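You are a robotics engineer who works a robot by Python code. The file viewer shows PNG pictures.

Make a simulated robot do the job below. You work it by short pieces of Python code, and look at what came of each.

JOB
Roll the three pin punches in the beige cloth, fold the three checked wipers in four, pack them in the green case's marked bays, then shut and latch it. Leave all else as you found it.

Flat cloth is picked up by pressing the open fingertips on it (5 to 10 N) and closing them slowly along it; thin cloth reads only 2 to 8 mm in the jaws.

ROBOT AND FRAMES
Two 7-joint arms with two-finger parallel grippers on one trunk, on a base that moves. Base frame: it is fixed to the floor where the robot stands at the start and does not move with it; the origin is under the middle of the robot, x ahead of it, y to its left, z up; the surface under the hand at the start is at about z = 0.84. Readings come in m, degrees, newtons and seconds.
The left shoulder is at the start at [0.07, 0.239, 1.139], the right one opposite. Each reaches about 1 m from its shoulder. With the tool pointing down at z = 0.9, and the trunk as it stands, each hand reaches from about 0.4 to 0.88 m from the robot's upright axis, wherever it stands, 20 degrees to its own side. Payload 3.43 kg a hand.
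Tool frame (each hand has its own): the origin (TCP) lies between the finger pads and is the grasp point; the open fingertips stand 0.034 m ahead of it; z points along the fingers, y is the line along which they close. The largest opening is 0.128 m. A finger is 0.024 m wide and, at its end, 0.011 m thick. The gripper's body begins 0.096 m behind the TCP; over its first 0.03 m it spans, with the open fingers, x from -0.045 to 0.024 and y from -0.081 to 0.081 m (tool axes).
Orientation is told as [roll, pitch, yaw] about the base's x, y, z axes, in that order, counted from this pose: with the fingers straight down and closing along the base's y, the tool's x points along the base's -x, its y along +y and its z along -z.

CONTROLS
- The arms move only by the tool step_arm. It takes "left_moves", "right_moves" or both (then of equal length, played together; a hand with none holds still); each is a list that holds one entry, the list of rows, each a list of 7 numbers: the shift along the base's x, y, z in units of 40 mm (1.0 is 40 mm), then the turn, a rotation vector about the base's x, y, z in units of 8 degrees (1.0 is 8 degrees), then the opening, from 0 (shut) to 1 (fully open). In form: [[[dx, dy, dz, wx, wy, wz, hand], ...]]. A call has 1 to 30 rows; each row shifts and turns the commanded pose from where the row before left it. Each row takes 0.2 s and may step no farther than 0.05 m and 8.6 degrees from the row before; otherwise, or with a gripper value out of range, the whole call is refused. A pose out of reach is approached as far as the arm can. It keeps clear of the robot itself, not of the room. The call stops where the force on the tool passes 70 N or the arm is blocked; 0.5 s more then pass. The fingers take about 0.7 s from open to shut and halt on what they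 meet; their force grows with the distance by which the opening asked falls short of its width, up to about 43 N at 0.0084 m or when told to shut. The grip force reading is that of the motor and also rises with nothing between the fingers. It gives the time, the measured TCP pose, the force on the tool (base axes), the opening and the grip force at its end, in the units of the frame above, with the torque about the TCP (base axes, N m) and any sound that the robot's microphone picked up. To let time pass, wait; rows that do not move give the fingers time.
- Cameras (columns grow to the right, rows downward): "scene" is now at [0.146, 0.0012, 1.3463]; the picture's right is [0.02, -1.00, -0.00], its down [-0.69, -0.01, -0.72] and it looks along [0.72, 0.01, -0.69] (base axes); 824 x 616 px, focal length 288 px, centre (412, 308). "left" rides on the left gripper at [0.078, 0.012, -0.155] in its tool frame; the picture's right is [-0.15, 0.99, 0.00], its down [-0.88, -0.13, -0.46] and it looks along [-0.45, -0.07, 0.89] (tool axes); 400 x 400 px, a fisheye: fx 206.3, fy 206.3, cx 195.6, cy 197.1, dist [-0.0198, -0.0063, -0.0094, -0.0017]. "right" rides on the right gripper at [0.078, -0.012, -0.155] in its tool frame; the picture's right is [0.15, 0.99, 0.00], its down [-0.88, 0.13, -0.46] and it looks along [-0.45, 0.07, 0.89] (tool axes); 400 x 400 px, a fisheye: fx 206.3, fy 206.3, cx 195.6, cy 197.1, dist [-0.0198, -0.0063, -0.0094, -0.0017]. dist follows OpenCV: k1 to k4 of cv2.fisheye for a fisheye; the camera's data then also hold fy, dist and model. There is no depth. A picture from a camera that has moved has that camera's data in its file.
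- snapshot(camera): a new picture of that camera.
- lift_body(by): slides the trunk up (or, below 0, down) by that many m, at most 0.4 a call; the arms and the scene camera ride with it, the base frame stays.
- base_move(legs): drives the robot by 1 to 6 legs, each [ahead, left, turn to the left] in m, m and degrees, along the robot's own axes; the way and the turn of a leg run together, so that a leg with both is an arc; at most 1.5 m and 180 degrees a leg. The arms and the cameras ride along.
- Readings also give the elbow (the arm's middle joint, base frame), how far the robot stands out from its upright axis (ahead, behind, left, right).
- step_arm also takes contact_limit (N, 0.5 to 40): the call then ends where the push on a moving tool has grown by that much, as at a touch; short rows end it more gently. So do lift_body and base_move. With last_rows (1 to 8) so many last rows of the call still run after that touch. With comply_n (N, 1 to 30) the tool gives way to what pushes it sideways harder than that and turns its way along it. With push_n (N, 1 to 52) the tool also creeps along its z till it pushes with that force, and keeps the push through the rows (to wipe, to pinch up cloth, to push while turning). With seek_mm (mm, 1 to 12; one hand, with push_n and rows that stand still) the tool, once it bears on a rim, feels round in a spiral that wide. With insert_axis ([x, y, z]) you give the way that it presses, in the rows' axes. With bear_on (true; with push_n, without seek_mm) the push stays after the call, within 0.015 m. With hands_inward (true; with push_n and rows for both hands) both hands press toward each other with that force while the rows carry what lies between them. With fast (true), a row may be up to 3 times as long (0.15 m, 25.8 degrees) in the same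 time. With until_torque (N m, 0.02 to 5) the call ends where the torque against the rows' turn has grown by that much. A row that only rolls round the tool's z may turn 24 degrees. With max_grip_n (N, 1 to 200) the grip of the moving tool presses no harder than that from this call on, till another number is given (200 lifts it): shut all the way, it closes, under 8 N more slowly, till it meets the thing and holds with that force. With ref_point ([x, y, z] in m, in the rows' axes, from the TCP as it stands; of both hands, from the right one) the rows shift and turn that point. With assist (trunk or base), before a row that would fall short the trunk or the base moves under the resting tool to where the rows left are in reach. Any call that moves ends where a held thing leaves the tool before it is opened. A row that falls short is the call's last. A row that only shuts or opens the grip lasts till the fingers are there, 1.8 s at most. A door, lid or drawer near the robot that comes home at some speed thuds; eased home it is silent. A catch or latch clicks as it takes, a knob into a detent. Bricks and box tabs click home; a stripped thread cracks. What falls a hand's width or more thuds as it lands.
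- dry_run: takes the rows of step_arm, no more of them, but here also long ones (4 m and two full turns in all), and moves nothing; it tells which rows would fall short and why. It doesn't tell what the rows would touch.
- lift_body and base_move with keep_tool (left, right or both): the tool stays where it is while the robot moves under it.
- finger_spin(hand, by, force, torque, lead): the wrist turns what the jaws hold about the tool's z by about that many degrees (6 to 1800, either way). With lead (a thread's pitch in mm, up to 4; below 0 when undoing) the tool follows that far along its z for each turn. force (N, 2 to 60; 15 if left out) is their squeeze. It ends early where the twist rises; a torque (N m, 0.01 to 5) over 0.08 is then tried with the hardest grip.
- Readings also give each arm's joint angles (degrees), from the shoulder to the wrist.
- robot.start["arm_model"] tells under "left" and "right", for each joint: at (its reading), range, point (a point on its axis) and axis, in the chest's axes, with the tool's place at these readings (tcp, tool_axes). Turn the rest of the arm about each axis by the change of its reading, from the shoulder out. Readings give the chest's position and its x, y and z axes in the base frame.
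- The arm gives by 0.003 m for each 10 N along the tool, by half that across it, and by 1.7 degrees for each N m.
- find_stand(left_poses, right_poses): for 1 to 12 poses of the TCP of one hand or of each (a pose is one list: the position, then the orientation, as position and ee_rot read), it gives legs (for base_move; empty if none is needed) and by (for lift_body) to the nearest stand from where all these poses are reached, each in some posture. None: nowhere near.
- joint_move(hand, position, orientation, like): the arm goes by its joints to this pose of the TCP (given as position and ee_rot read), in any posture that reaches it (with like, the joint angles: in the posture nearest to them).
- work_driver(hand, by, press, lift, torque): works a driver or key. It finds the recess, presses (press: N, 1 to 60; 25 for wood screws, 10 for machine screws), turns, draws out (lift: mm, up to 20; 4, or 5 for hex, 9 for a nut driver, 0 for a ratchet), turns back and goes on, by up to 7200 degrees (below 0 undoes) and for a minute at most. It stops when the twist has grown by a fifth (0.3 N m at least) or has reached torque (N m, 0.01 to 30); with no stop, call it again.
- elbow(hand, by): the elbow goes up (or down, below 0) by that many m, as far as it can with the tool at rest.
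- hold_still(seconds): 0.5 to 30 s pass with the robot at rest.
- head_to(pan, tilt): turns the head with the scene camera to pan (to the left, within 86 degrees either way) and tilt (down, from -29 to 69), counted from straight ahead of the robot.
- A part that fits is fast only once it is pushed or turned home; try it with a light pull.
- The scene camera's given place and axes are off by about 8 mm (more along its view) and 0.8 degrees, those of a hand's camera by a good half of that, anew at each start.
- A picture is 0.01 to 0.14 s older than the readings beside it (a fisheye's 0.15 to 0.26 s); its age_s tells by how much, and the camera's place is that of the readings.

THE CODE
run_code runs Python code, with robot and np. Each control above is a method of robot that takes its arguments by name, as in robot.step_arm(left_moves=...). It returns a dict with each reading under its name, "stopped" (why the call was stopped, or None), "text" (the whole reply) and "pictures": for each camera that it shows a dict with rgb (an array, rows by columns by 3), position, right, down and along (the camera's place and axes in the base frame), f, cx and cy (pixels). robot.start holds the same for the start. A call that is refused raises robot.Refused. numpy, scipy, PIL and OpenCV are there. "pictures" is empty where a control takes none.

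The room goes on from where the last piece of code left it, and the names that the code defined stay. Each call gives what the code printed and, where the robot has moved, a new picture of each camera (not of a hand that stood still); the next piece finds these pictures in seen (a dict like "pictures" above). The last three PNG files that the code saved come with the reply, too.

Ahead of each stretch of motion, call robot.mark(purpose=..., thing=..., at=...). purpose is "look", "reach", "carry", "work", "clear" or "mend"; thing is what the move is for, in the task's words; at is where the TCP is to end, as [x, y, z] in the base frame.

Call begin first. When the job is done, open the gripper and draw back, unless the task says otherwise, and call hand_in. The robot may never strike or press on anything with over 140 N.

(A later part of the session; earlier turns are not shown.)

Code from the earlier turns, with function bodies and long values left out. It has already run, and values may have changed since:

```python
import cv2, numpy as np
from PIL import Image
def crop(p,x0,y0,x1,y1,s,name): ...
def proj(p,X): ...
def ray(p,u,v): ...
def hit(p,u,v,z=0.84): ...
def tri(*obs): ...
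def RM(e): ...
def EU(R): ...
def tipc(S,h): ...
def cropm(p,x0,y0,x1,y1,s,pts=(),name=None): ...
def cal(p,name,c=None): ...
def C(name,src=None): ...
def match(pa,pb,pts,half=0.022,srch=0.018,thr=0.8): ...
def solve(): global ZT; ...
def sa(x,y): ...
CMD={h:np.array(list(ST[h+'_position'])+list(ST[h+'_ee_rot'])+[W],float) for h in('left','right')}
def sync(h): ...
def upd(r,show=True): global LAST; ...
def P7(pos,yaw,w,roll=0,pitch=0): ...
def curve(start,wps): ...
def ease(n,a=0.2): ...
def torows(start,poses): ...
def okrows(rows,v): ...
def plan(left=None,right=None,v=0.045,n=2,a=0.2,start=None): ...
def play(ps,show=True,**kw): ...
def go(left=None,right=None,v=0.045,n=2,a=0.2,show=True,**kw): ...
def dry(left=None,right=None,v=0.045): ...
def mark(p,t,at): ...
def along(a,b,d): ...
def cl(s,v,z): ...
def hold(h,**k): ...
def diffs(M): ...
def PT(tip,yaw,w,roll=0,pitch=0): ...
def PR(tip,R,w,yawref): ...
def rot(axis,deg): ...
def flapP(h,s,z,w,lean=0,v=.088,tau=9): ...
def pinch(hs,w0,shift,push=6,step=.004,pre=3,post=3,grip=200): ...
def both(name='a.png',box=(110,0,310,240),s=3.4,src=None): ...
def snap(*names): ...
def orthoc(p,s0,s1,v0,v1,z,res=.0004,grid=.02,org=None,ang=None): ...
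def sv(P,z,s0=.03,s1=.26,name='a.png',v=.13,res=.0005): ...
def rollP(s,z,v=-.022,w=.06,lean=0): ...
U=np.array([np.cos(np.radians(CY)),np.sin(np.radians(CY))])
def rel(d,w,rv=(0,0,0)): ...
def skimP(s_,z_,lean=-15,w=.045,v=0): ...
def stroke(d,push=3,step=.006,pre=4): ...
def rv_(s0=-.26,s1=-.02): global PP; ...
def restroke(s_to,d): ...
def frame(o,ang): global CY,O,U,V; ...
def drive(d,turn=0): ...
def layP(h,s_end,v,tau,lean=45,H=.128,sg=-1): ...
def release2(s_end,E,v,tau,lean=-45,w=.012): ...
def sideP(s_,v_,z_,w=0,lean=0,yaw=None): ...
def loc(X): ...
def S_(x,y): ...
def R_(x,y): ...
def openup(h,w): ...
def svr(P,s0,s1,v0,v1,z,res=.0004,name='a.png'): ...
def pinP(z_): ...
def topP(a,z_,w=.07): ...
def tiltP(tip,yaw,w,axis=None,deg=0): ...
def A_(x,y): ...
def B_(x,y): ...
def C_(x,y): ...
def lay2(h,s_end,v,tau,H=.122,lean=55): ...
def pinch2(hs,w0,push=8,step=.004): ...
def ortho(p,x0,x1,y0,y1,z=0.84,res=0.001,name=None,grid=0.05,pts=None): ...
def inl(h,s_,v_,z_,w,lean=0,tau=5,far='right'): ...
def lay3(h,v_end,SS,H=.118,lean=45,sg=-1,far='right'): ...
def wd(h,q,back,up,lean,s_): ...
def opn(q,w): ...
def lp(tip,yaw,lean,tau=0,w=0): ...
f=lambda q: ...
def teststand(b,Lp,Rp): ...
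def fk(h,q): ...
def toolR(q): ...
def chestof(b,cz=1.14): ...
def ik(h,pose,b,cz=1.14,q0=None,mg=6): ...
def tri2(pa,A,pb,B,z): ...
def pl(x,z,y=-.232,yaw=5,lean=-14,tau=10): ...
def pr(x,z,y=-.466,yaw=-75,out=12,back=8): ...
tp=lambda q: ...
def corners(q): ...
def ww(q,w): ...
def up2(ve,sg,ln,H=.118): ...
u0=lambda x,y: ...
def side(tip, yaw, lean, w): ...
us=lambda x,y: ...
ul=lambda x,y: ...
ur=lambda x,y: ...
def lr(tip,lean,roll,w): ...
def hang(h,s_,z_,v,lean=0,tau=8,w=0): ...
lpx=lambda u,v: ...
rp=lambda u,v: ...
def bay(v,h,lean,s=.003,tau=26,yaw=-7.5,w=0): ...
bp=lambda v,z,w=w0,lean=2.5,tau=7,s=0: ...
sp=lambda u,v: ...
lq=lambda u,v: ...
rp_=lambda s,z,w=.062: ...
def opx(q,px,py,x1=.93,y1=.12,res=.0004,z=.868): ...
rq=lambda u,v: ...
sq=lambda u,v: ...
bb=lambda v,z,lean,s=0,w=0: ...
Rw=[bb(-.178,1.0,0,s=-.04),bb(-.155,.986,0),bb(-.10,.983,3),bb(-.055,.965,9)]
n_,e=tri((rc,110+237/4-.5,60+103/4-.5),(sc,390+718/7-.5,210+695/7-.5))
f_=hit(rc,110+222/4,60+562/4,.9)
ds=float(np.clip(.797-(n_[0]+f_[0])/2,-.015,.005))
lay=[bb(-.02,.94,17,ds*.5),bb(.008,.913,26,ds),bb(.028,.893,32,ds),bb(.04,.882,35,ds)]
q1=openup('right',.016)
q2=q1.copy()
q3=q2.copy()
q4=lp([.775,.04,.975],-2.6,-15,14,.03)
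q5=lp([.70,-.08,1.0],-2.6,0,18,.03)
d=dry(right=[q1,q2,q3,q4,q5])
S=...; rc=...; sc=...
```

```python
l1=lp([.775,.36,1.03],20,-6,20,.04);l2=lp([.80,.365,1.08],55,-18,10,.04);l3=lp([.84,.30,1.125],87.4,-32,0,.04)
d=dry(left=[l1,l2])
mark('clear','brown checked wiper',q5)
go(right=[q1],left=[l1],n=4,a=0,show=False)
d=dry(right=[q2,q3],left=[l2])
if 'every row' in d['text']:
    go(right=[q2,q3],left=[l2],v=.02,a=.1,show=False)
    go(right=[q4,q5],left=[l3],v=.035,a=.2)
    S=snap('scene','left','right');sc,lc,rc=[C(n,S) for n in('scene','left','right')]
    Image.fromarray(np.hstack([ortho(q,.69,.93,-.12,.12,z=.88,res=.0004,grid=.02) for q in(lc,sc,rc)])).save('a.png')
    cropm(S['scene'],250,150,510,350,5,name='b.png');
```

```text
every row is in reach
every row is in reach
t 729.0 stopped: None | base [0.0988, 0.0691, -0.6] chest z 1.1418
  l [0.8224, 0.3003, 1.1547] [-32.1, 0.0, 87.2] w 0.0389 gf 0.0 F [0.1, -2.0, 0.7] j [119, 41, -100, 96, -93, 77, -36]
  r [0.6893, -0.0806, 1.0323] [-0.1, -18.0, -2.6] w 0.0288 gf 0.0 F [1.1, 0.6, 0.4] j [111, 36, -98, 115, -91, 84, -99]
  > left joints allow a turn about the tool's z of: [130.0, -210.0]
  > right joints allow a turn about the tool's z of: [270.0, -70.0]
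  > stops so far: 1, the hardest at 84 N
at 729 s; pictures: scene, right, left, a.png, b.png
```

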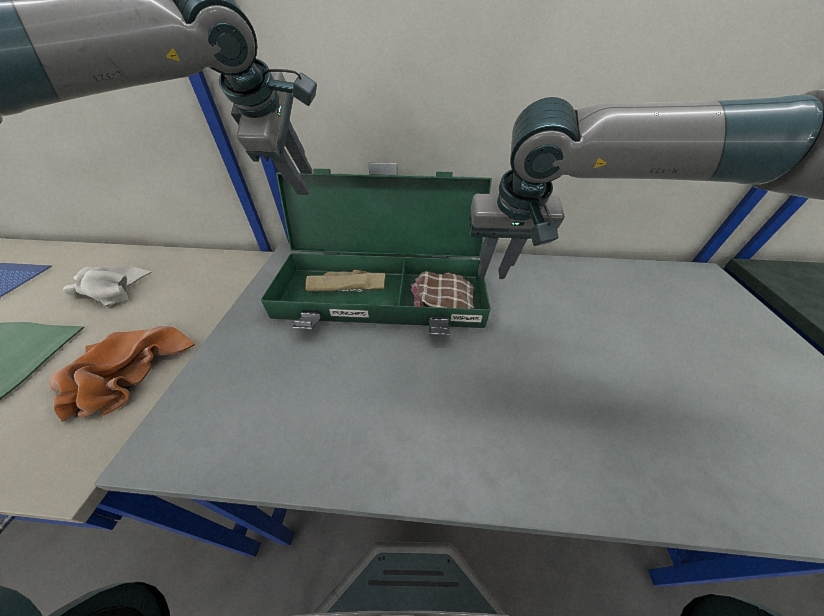

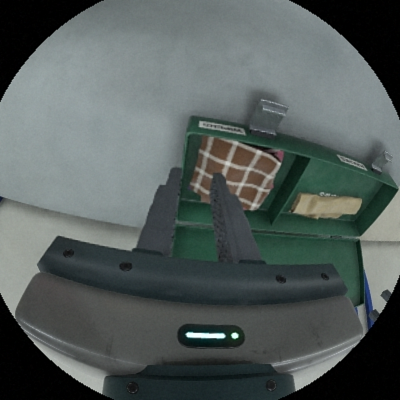

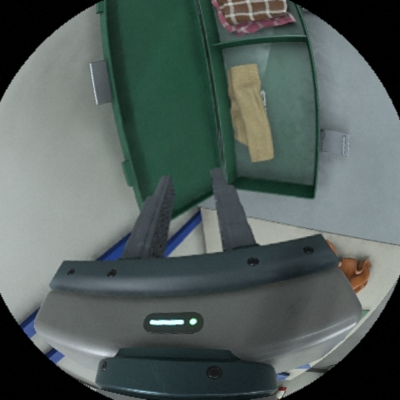

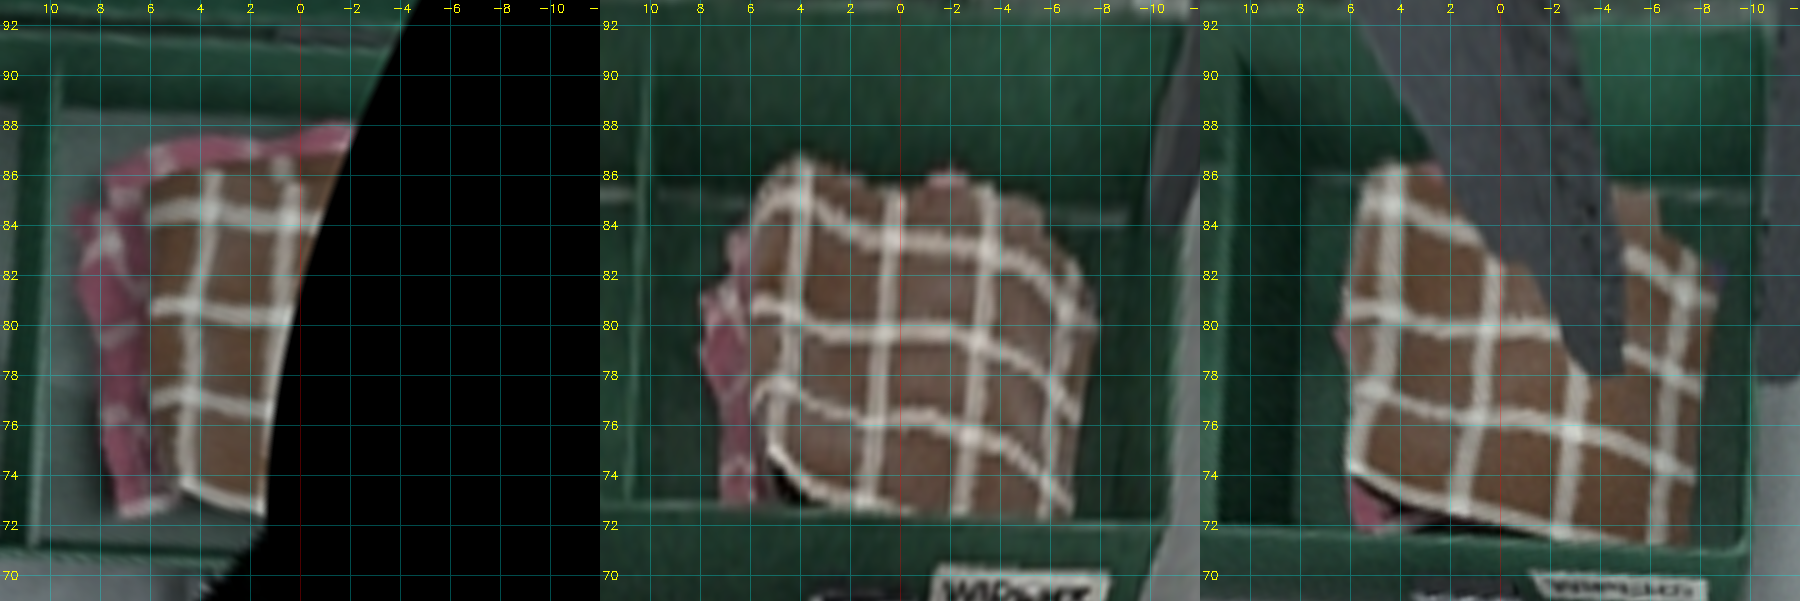

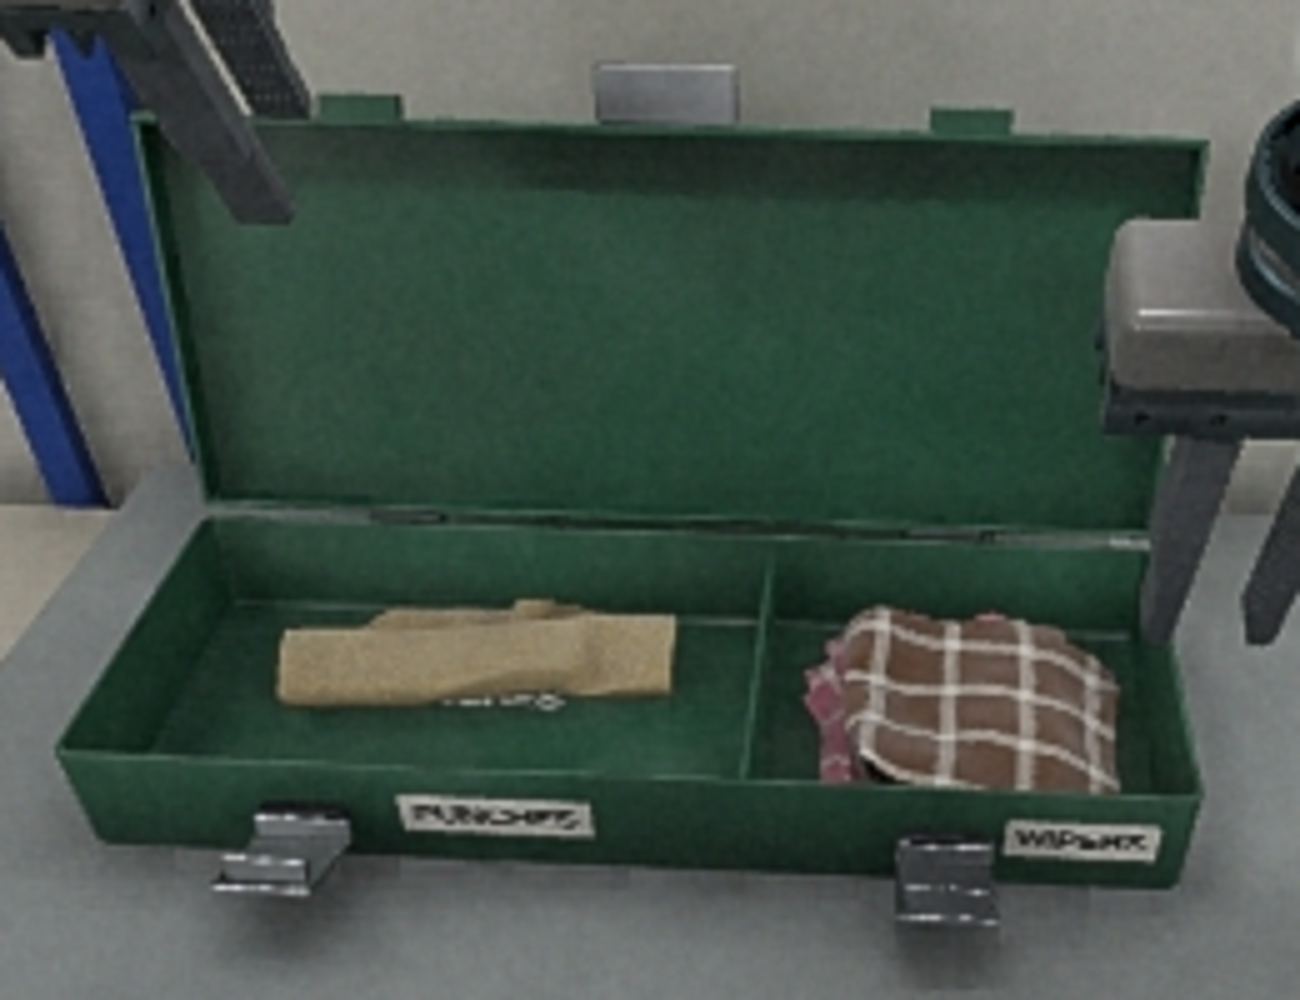

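```python
ortho(lc,.76,.94,.08,.44,z=.855,res=.0003,grid=.02,name='a.png')
Image.fromarray(np.hstack([cropm(S['left'],70,0,250,230,4.5),cropm(S['left'],300,110,370,180,1035/70)[:1035]])).save('b.png')
cropm(S['scene'],270,150,500,190,8,name='c.png');
```

```text
at 729 s; pictures: a.png, b.png, c.png
```

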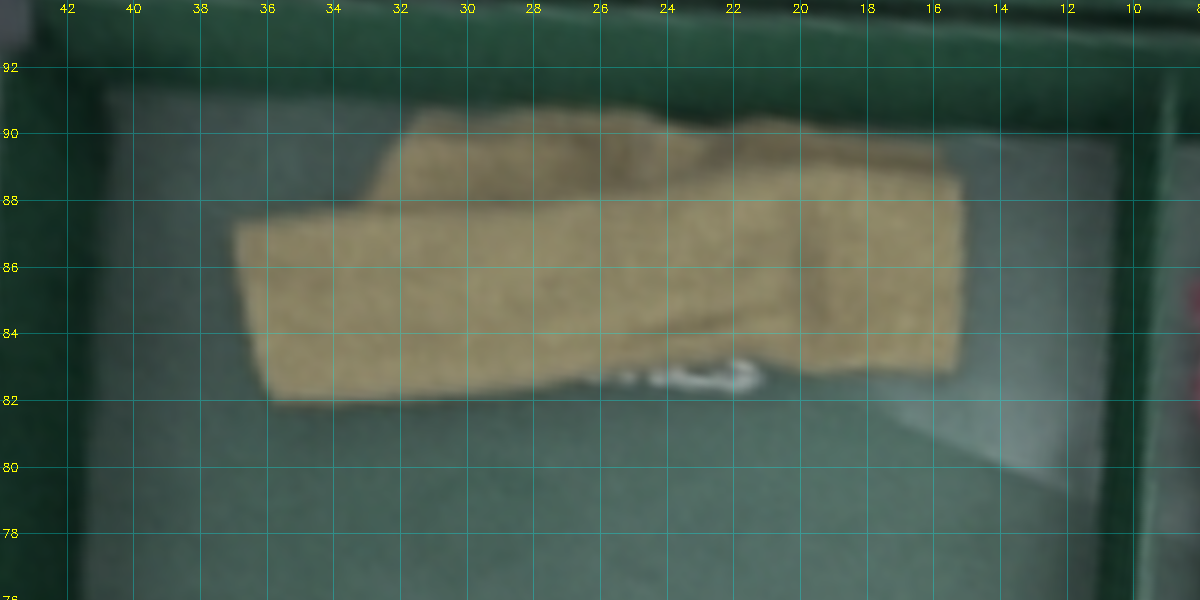

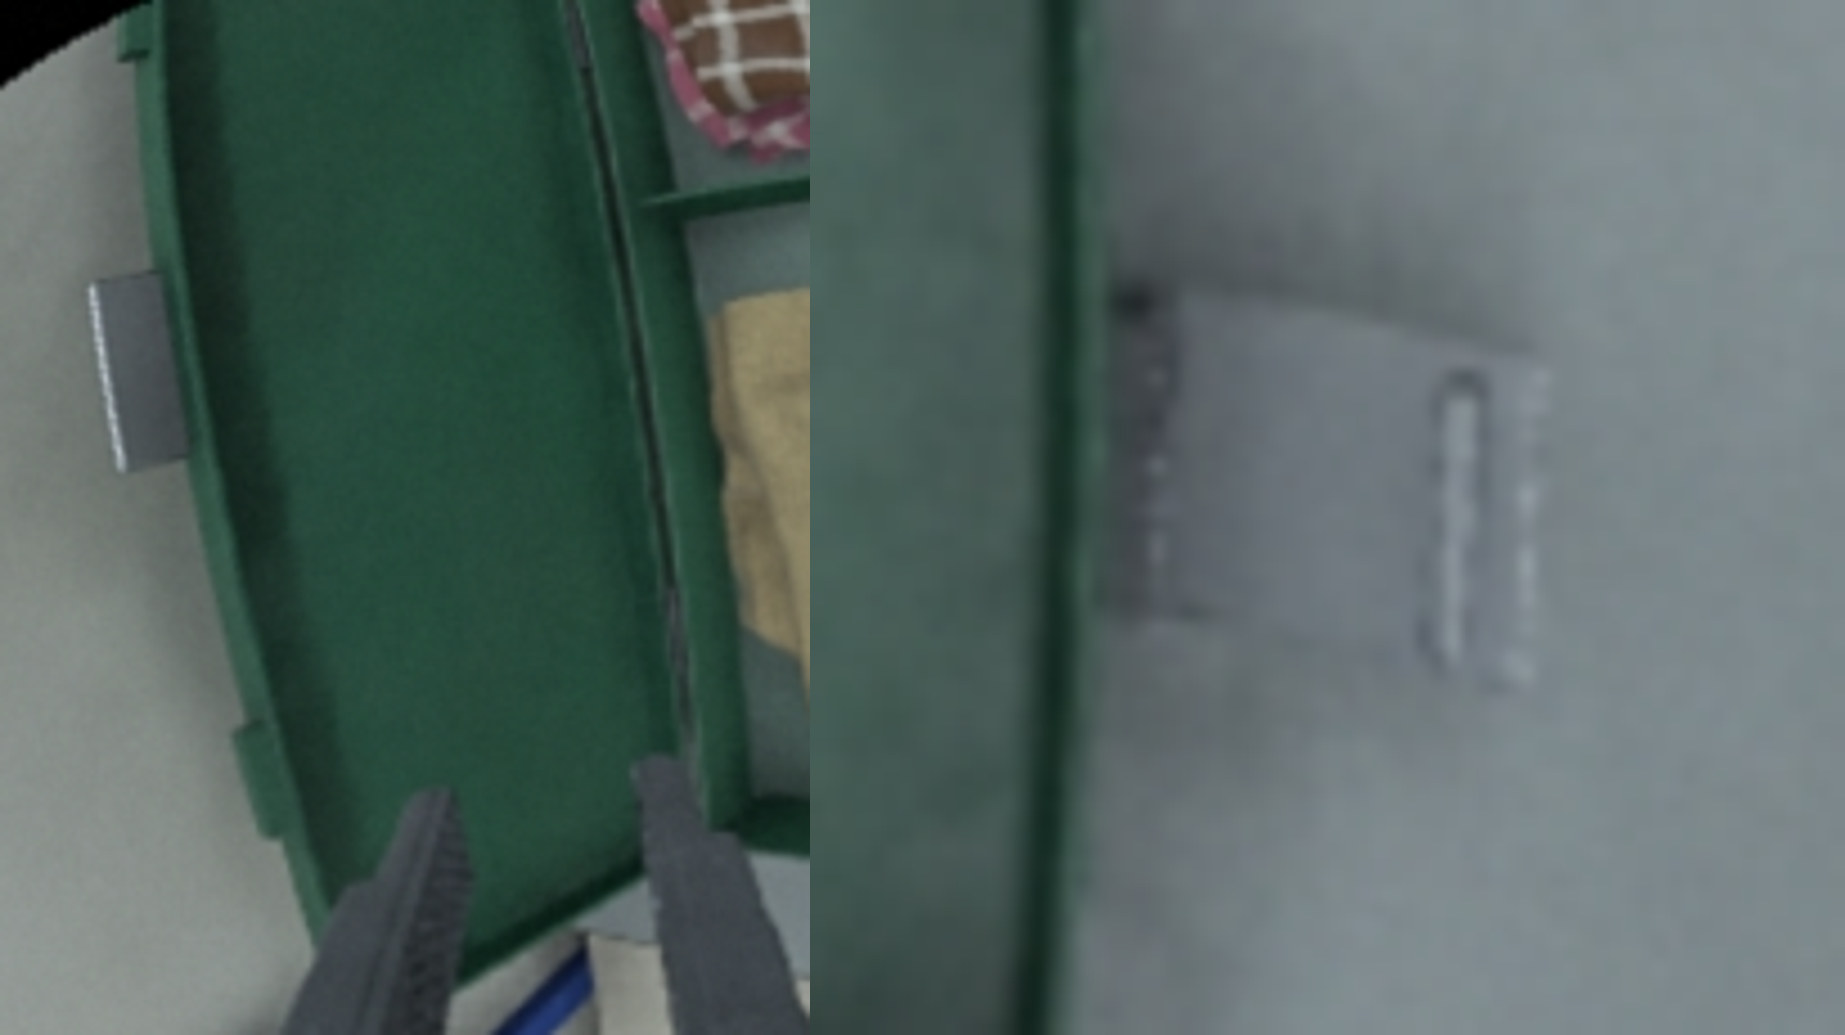

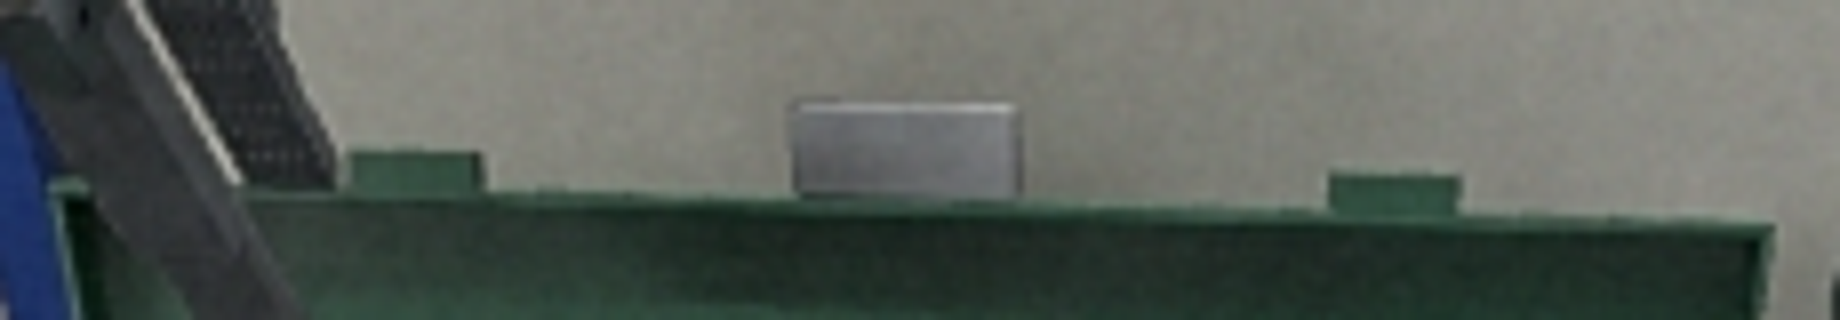

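```python
lq=lambda u,v:(lc,70+u/4.5-.5,v/4.5-.5);sq=lambda u,v:(sc,270+u/8-.5,150+v/8-.5)
LID={}
for n,a,b in[('tab top R',(89,286),(1018,103)),('tab top L',(119,472),(793,103)),('tab root R',(160,272),(1021,199)),('tab root L',(189,458),(797,195)),('catchL top R',(233,735),(482,153)),('catchL top L',(262,835),(349,151)),('catchR top L',(119,58),(1329,174))]:
    X,e=tri(lq(*a),sq(*b));LID[n]=X;print(n,np.round(X,4),np.round(e,4))
Sx=S
cropm(S['left'],140,150,330,235,8,name='a.png');cropm(S['scene'],255,165,315,325,6,name='b.png');cropm(S['right'],240,85,400,330,4.5,name='c.png');
```

```text
tab top R [0.9894 0.1165 1.1161] [0.0005 0.0005]
tab top L [0.994  0.1858 1.1148] [0.0002 0.0002]
tab root R [0.9836 0.1161 1.0901] [0.0004 0.0004]
tab root L [0.9897 0.1869 1.0888] [0.0002 0.0002]
catchL top R [0.9906 0.2848 1.1003] [0.001 0.001]
catchL top L [0.9906 0.3245 1.1009] [0.0007 0.0007]
catchR top L [0.9715 0.0206 1.1038] [0.0014 0.0014]
at 729 s; pictures: a.png, b.png, c.png
```

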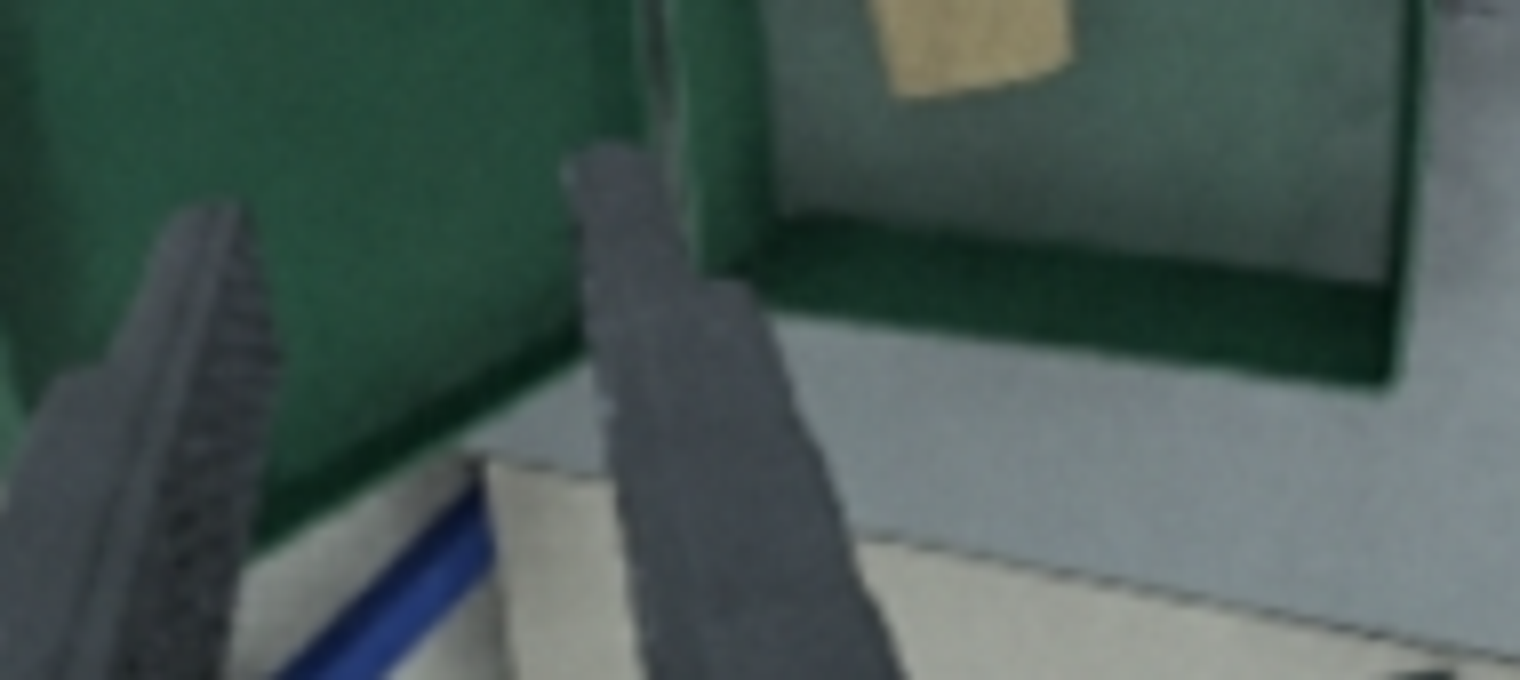

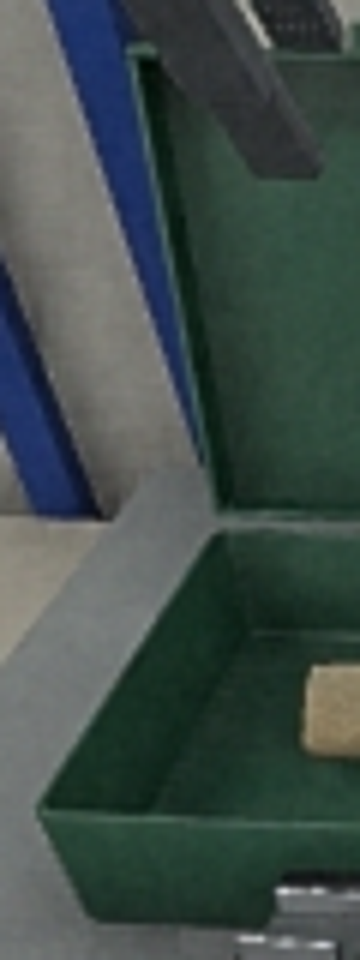

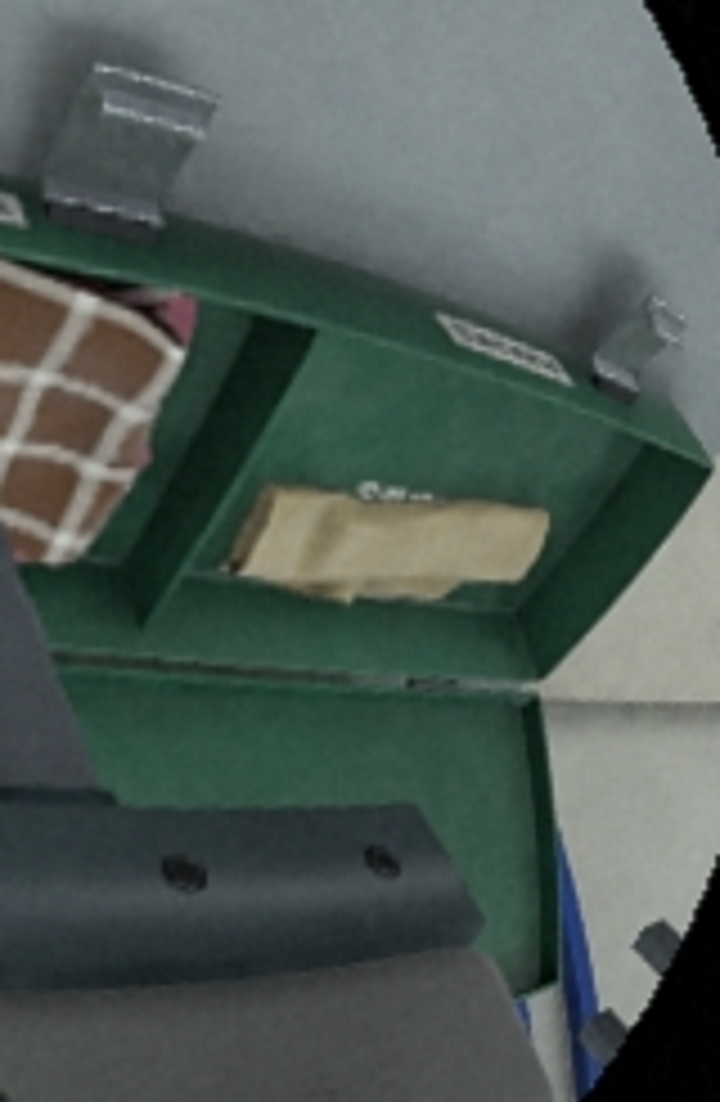

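```python
sb=lambda u,v:(sc,255+u/6-.5,165+v/6-.5);rb=lambda u,v:(rc,240+u/4.5-.5,85+v/4.5-.5);la=lambda u,v:(lc,140+u/8-.5,150+v/8-.5)
for n,o in [('lid top-left',[sb(130,47),rb(560,985)]),('lid bottom-left',[sb(215,515),rb(540,697)]),('case back-left',[sb(220,530),rb(540,680)]),('case front-left',[sb(38,810),rb(712,462),la(1395,390)])]:
    X,e=tri(*o);LID[n]=X;print(n,np.round(X,4),np.round(e,4))
for u,v in[(274,251),(560,256),(700,263),(200,247)]: print('table back edge',np.round(hit(sc,u,v),3))
print('post foot',np.round(hit(sc,266,251),3),np.round(hit(lc,140+480/8,150+470/8),3))
# latches
s5=lambda u,v:(sc,250+u/5-.5,150+v/5-.5);lt=lambda u,v:(lc,300+(u-810)/14.79-.5,110+v/14.79-.5)
for n,o in [('R tip R',[s5(998,922),rb(95,65)]),('R tip L',[s5(897,918),rb(217,98)]),('R hook R',[s5(988,890),rb(103,103)]),('R hook L',[s5(902,886),rb(200,132)]),('R root R',[s5(993,845),rb(50,198)]),('R root L',[s5(900,841),rb(160,218)]),
 ('L tip R',[s5(310,890),lt(1548,368)]),('L tip L',[s5(213,887),lt(1528,682)]),('L hook R',[s5(303,861),lt(1463,385)]),('L hook L',[s5(220,857),lt(1447,662)]),('L root R',[s5(347,818),lt(1168,295)]),('L root L',[s5(256,815),lt(1155,615)])]:
    X,e=tri(*o);LID[n]=X;print(n,np.round(X,4),np.round(e,4))
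Image.fromarray(np.hstack([cropm(S['right'],240,90,300,145,14),cropm(S['right'],360,140,400,185,770/45)])).save('a.png')
Image.fromarray(np.hstack([cropm(S['scene'],285,305,330,340,18),cropm(S['scene'],418,308,463,343,18)])).save('b.png')
```

```text
lid top-left [0.975  0.4138 1.0954] [0.0008 0.0008]
lid bottom-left [0.9239 0.4176 0.906 ] [0.0008 0.0008]
case back-left [0.9173 0.4148 0.8996] [0.0013 0.0013]
case front-left [0.7249 0.427  0.8966] [0.0024 0.0032 0.001 ]
table back edge [1.02  0.519 0.84 ]
table back edge [ 1.004 -0.388  0.84 ]
table back edge [ 0.972 -0.804  0.84 ]
table back edge [1.04  0.766 0.84 ]
post foot [1.02  0.544 0.84 ] [1.054 0.526 0.84 ]
R tip R [ 0.6401 -0.0038  0.8828] [0.0004 0.0004]
R tip L [0.6418 0.0389 0.8824] [0.0001 0.0001]
R hook R [ 6.501e-01 -3.000e-04  8.912e-01] [0.0005 0.0005]
R hook L [0.6543 0.0356 0.8875] [0.0016 0.0016]
R root R [ 0.6901 -0.0062  0.8785] [0.0005 0.0005]
R root L [0.6914 0.0351 0.8777] [0.001 0.001]
L tip R [0.6555 0.2961 0.8818] [0.0014 0.0014]
L tip L [0.6575 0.3382 0.8812] [0.0005 0.0005]
L hook R [0.668  0.2996 0.8871] [0. 0.]
L hook L [0.6698 0.336  0.8872] [0.0006 0.0006]
L root R [0.7076 0.2926 0.8744] [0. 0.]
L root L [0.7104 0.3359 0.873 ] [0.0002 0.0002]
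at 729 s; pictures: a.png, b.png
```

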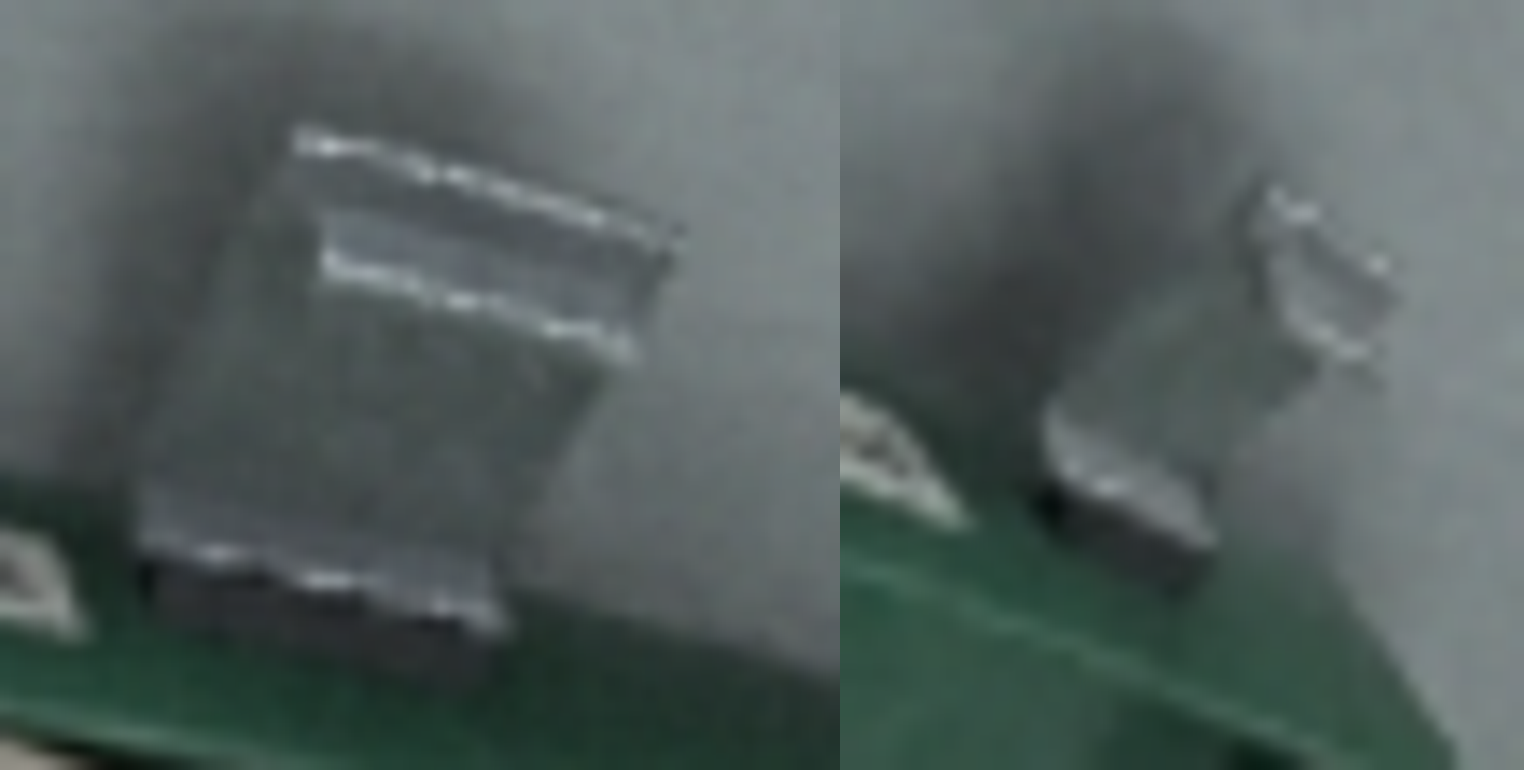

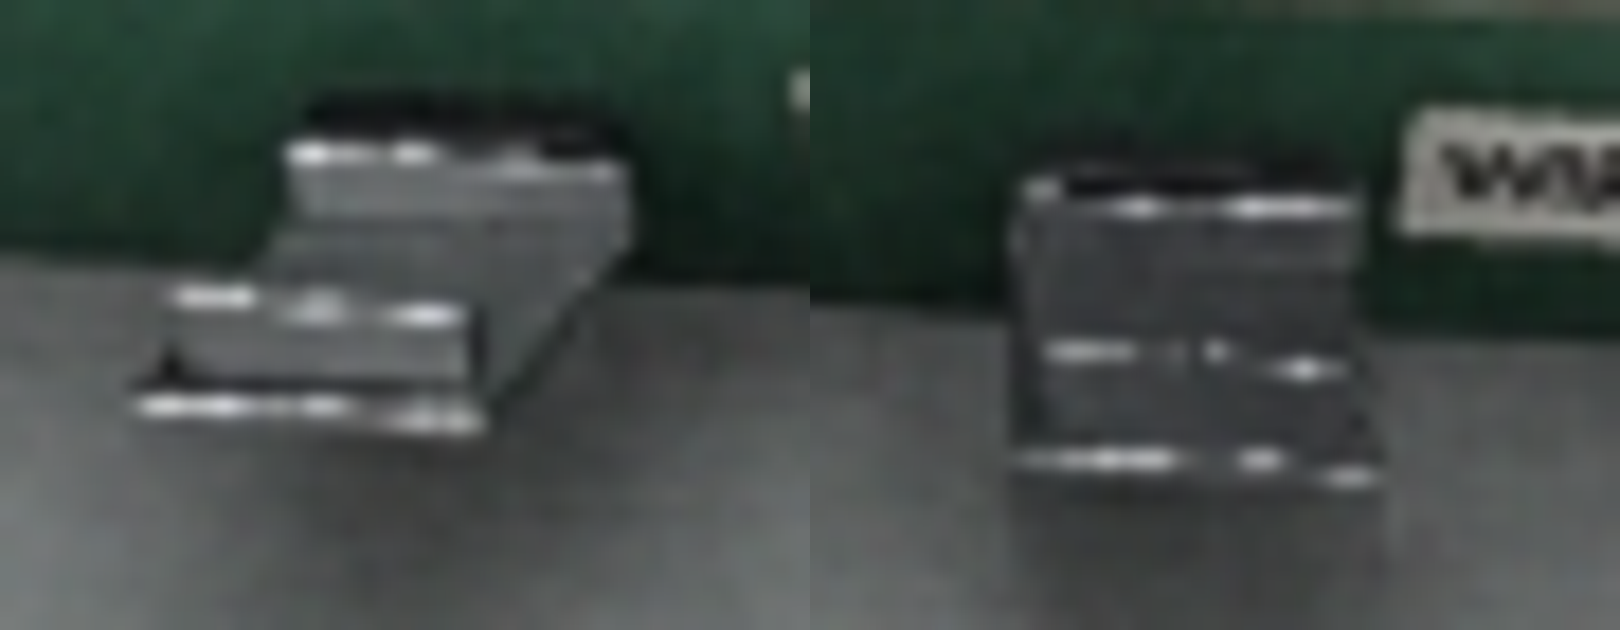

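```python
frame((.847,.257),-2.6)
Lw=[lp([.825,.28,1.02],48,-16,12,.055),lp([.833,.26,.92],4,-2,21,.062),rp_(-.002,.882),rp_(0,.8655)]
d=dry(left=Lw)
if 'every row' in d['text']:
    mark('mend','beige cloth roll',rp_(.042,.868))
    go(left=Lw,v=.035,a=.25,show=False)
    r=upd(robot.step_arm(left_moves=[[rel([0,0],.062)]*4],push_n=7));sync('left');CMD['left'][6]=.062
    t0=tp(CMD['left']);print(t0)
    d_=.8905-t0[0]
    r=upd(robot.step_arm(left_moves=[[rel([0,0],.062)]+[rel(U*d_/9,.062)]*9],push_n=7));sync('left');CMD['left'][6]=.062
    print(tp(CMD['left']))
    S=snap('scene','left');cropm(S['left'],60,60,340,280,3.8,name='a.png');cropm(S['scene'],260,220,420,330,7,name='b.png');
```

```text
every row is in reach
t 734.2 stopped: None | base [0.0988, 0.0691, -0.6] chest z 1.1423
  l [0.8359, 0.2569, 0.895] [-0.1, -22.4, -2.9] w 0.0608 gf 0.1 F [-1.3, -2.0, 6.3] j [99, 34, -109, 93, -103, 64, -118]
  r [0.689, -0.081, 1.0324] [-0.1, -18.0, -2.6] w 0.0288 gf 0.1 F [1.0, 0.1, 0.2] j [111, 36, -99, 115, -91, 84, -99]
  > left joints allow a turn about the tool's z of: [50.0, -300.0]
  > stops so far: 1, the hardest at 84 N
[0.84883678 0.25618523 0.86356548]
t 736.7 stopped: None | base [0.0988, 0.0691, -0.6] chest z 1.1423
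  l [0.8774, 0.2556, 0.8955] [0.0, -22.2, -2.8] w 0.0608 gf 0.0 F [-0.3, -1.5, 3.4] j [98, 31, -108, 83, -100, 63, -125]
  r [0.6893, -0.0811, 1.0323] [-0.1, -18.0, -2.6] w 0.0288 gf 0.0 F [0.9, 0.4, 0.5] j [111, 36, -99, 115, -91, 84, -99]
  > left joints allow a turn about the tool's z of: [40.0, -300.0]
  > stops so far: 1, the hardest at 84 N
[0.89023125 0.25497245 0.8640204 ]
at 737 s; pictures: scene, left, a.png, b.png
```

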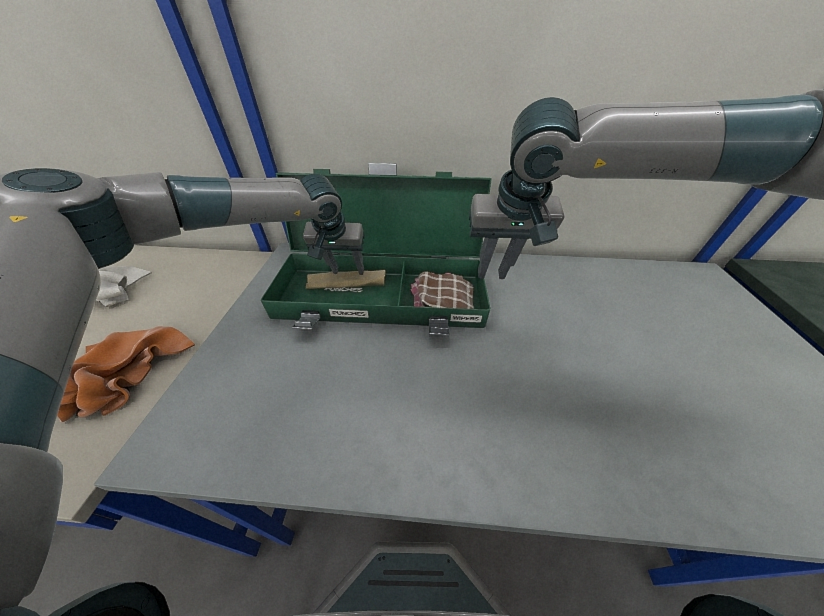

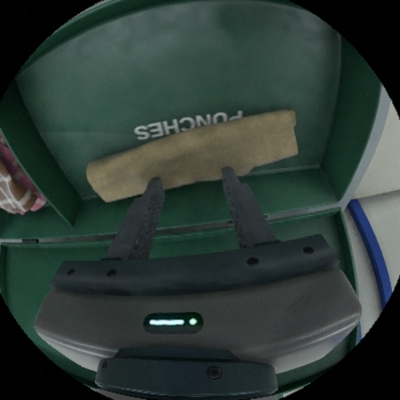

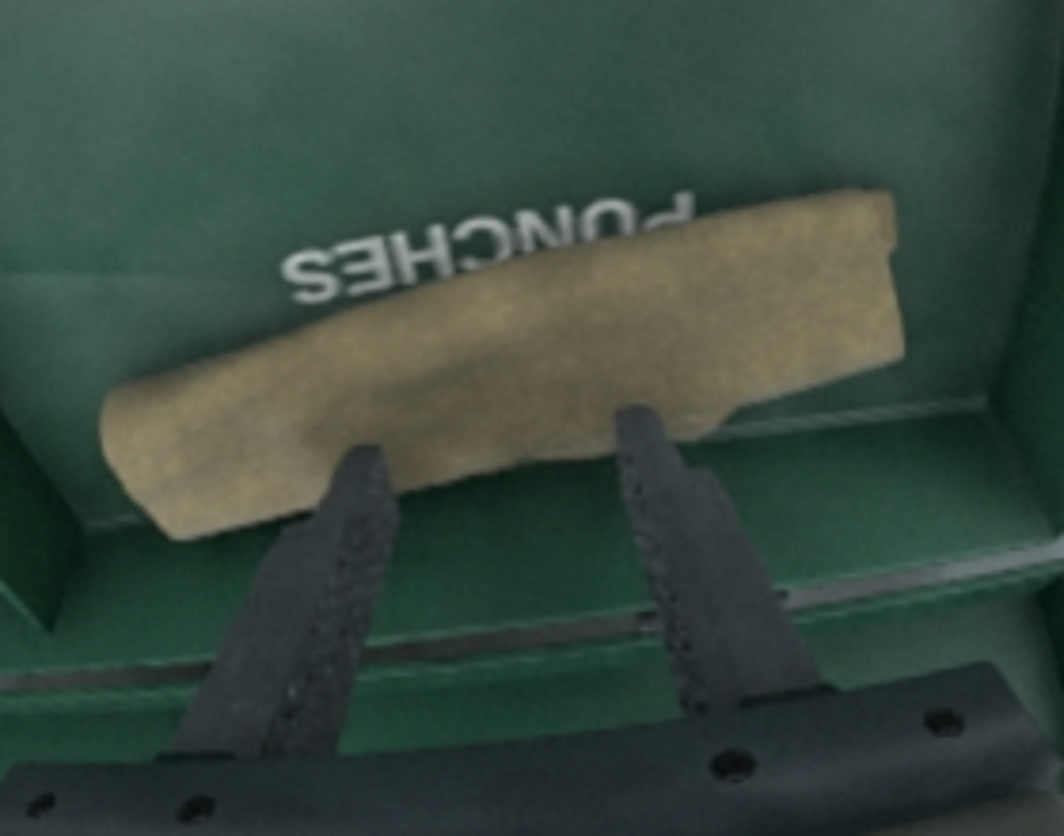

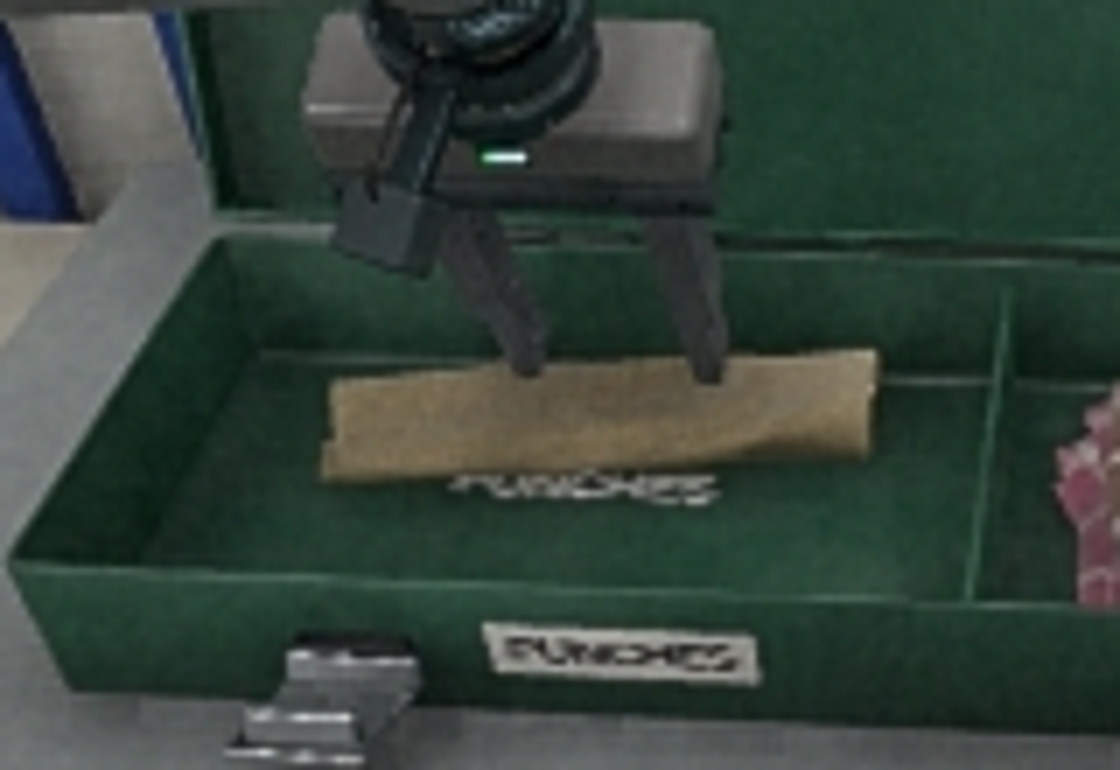

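```python
HY=-2.7;UH=np.array([np.cos(np.radians(HY)),np.sin(np.radians(HY)),0]);ZZ=np.array([0,0,1.]);HP=np.array([.909,.152,.902])
def lidP(th,ph,w,e=.015,c=None):
    a,p=np.radians(th),np.radians(ph);t=-UH*np.cos(a)+ZZ*np.sin(a);n=UH*np.sin(a)+ZZ*np.cos(a)
    zt=UH*np.cos(p)-ZZ*np.sin(p);yt=UH*np.sin(p)+ZZ*np.cos(p)
    if c is None: c=-e*np.tan(a-p)/2
    return lp(HP+.227*t+.027*n+e*zt+c*yt,90+HY,ph-90,0,w)
pre=lidP(105,56,.085,-.03,-.085/2+.008);hook=lidP(105,56,.085,.018,-.085/2+.007)
t0=tp(CMD['left'])
Lw=[lp(t0+[0,0,.012],-2.6,0,22,.062),lp([.868,.25,.925],0,-1,22,.062),lp([.84,.215,1.03],42,-15,16,.07),lp([.87,.168,1.115],84,-32,1,.085),pre]
Rw=[lp([.70,-.18,1.0],-2.6,0,15,.0)]
arc=[lidP(98,63,.085,.017,-.085/2+.002),lidP(91,70,.08,.015,-.04+.002),lidP(85,75,.04,.014,-.02+.003),lidP(80,74,.02,.014)]+[lidP(t_,p_,.022) for t_,p_ in[(70,69),(60,63),(50,57),(40,51),(30,46),(20,41),(10,36),(3,33)]]
d=dry(left=Lw,right=Rw);d2=dry(left=Lw+[hook]+arc)
print(np.round(tp(pre),3),np.round(tp(hook),3),np.round(corners(hook),3))
if 'every row' in d['text'] and 'every row' in d2['text']:
    mark('clear','roll of pin punches',Lw[1])
    go(left=Lw[:1],n=3,a=0,show=False)
    mark('reach','case lid',hook)
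    go(left=Lw[1:],right=Rw,v=.04,a=.2)
    S=snap('scene','left','right');cropm(S['left'],80,60,340,300,4,[(LID['tab top R']+LID['tab top L'])/2][:0],name='a.png');cropm(S['scene'],260,100,520,340,4.5,name='b.png');
```

```text
every row is in reach
every row is in reach
[0.948 0.15  1.12 ] [0.974 0.149 1.08 ] [[0.971 0.194 1.233]
 [0.837 0.2   1.142]
 [0.968 0.125 1.233]
 [0.834 0.132 1.142]]
t 745.7 stopped: None | base [0.0988, 0.0691, -0.6] chest z 1.1419
  l [0.9295, 0.1495, 1.147] [-33.6, 0.0, 87.1] w 0.0839 gf 0.1 F [0.0, -2.1, 0.8] j [112, 17, -98, 67, -95, 74, -40]
  r [0.6914, -0.1799, 1.0319] [0.2, -14.9, -2.6] w 0.0 gf 33.4 F [0.5, 0.0, -0.1] j [112, 48, -99, 114, -88, 84, -112]
  > left joints allow a turn about the tool's z of: [130.0, -210.0]
  > right joints allow a turn about the tool's z of: [280.0, -60.0]
  > stops so far: 1, the hardest at 84 N
at 746 s; pictures: scene, right, left, a.png, b.png
```

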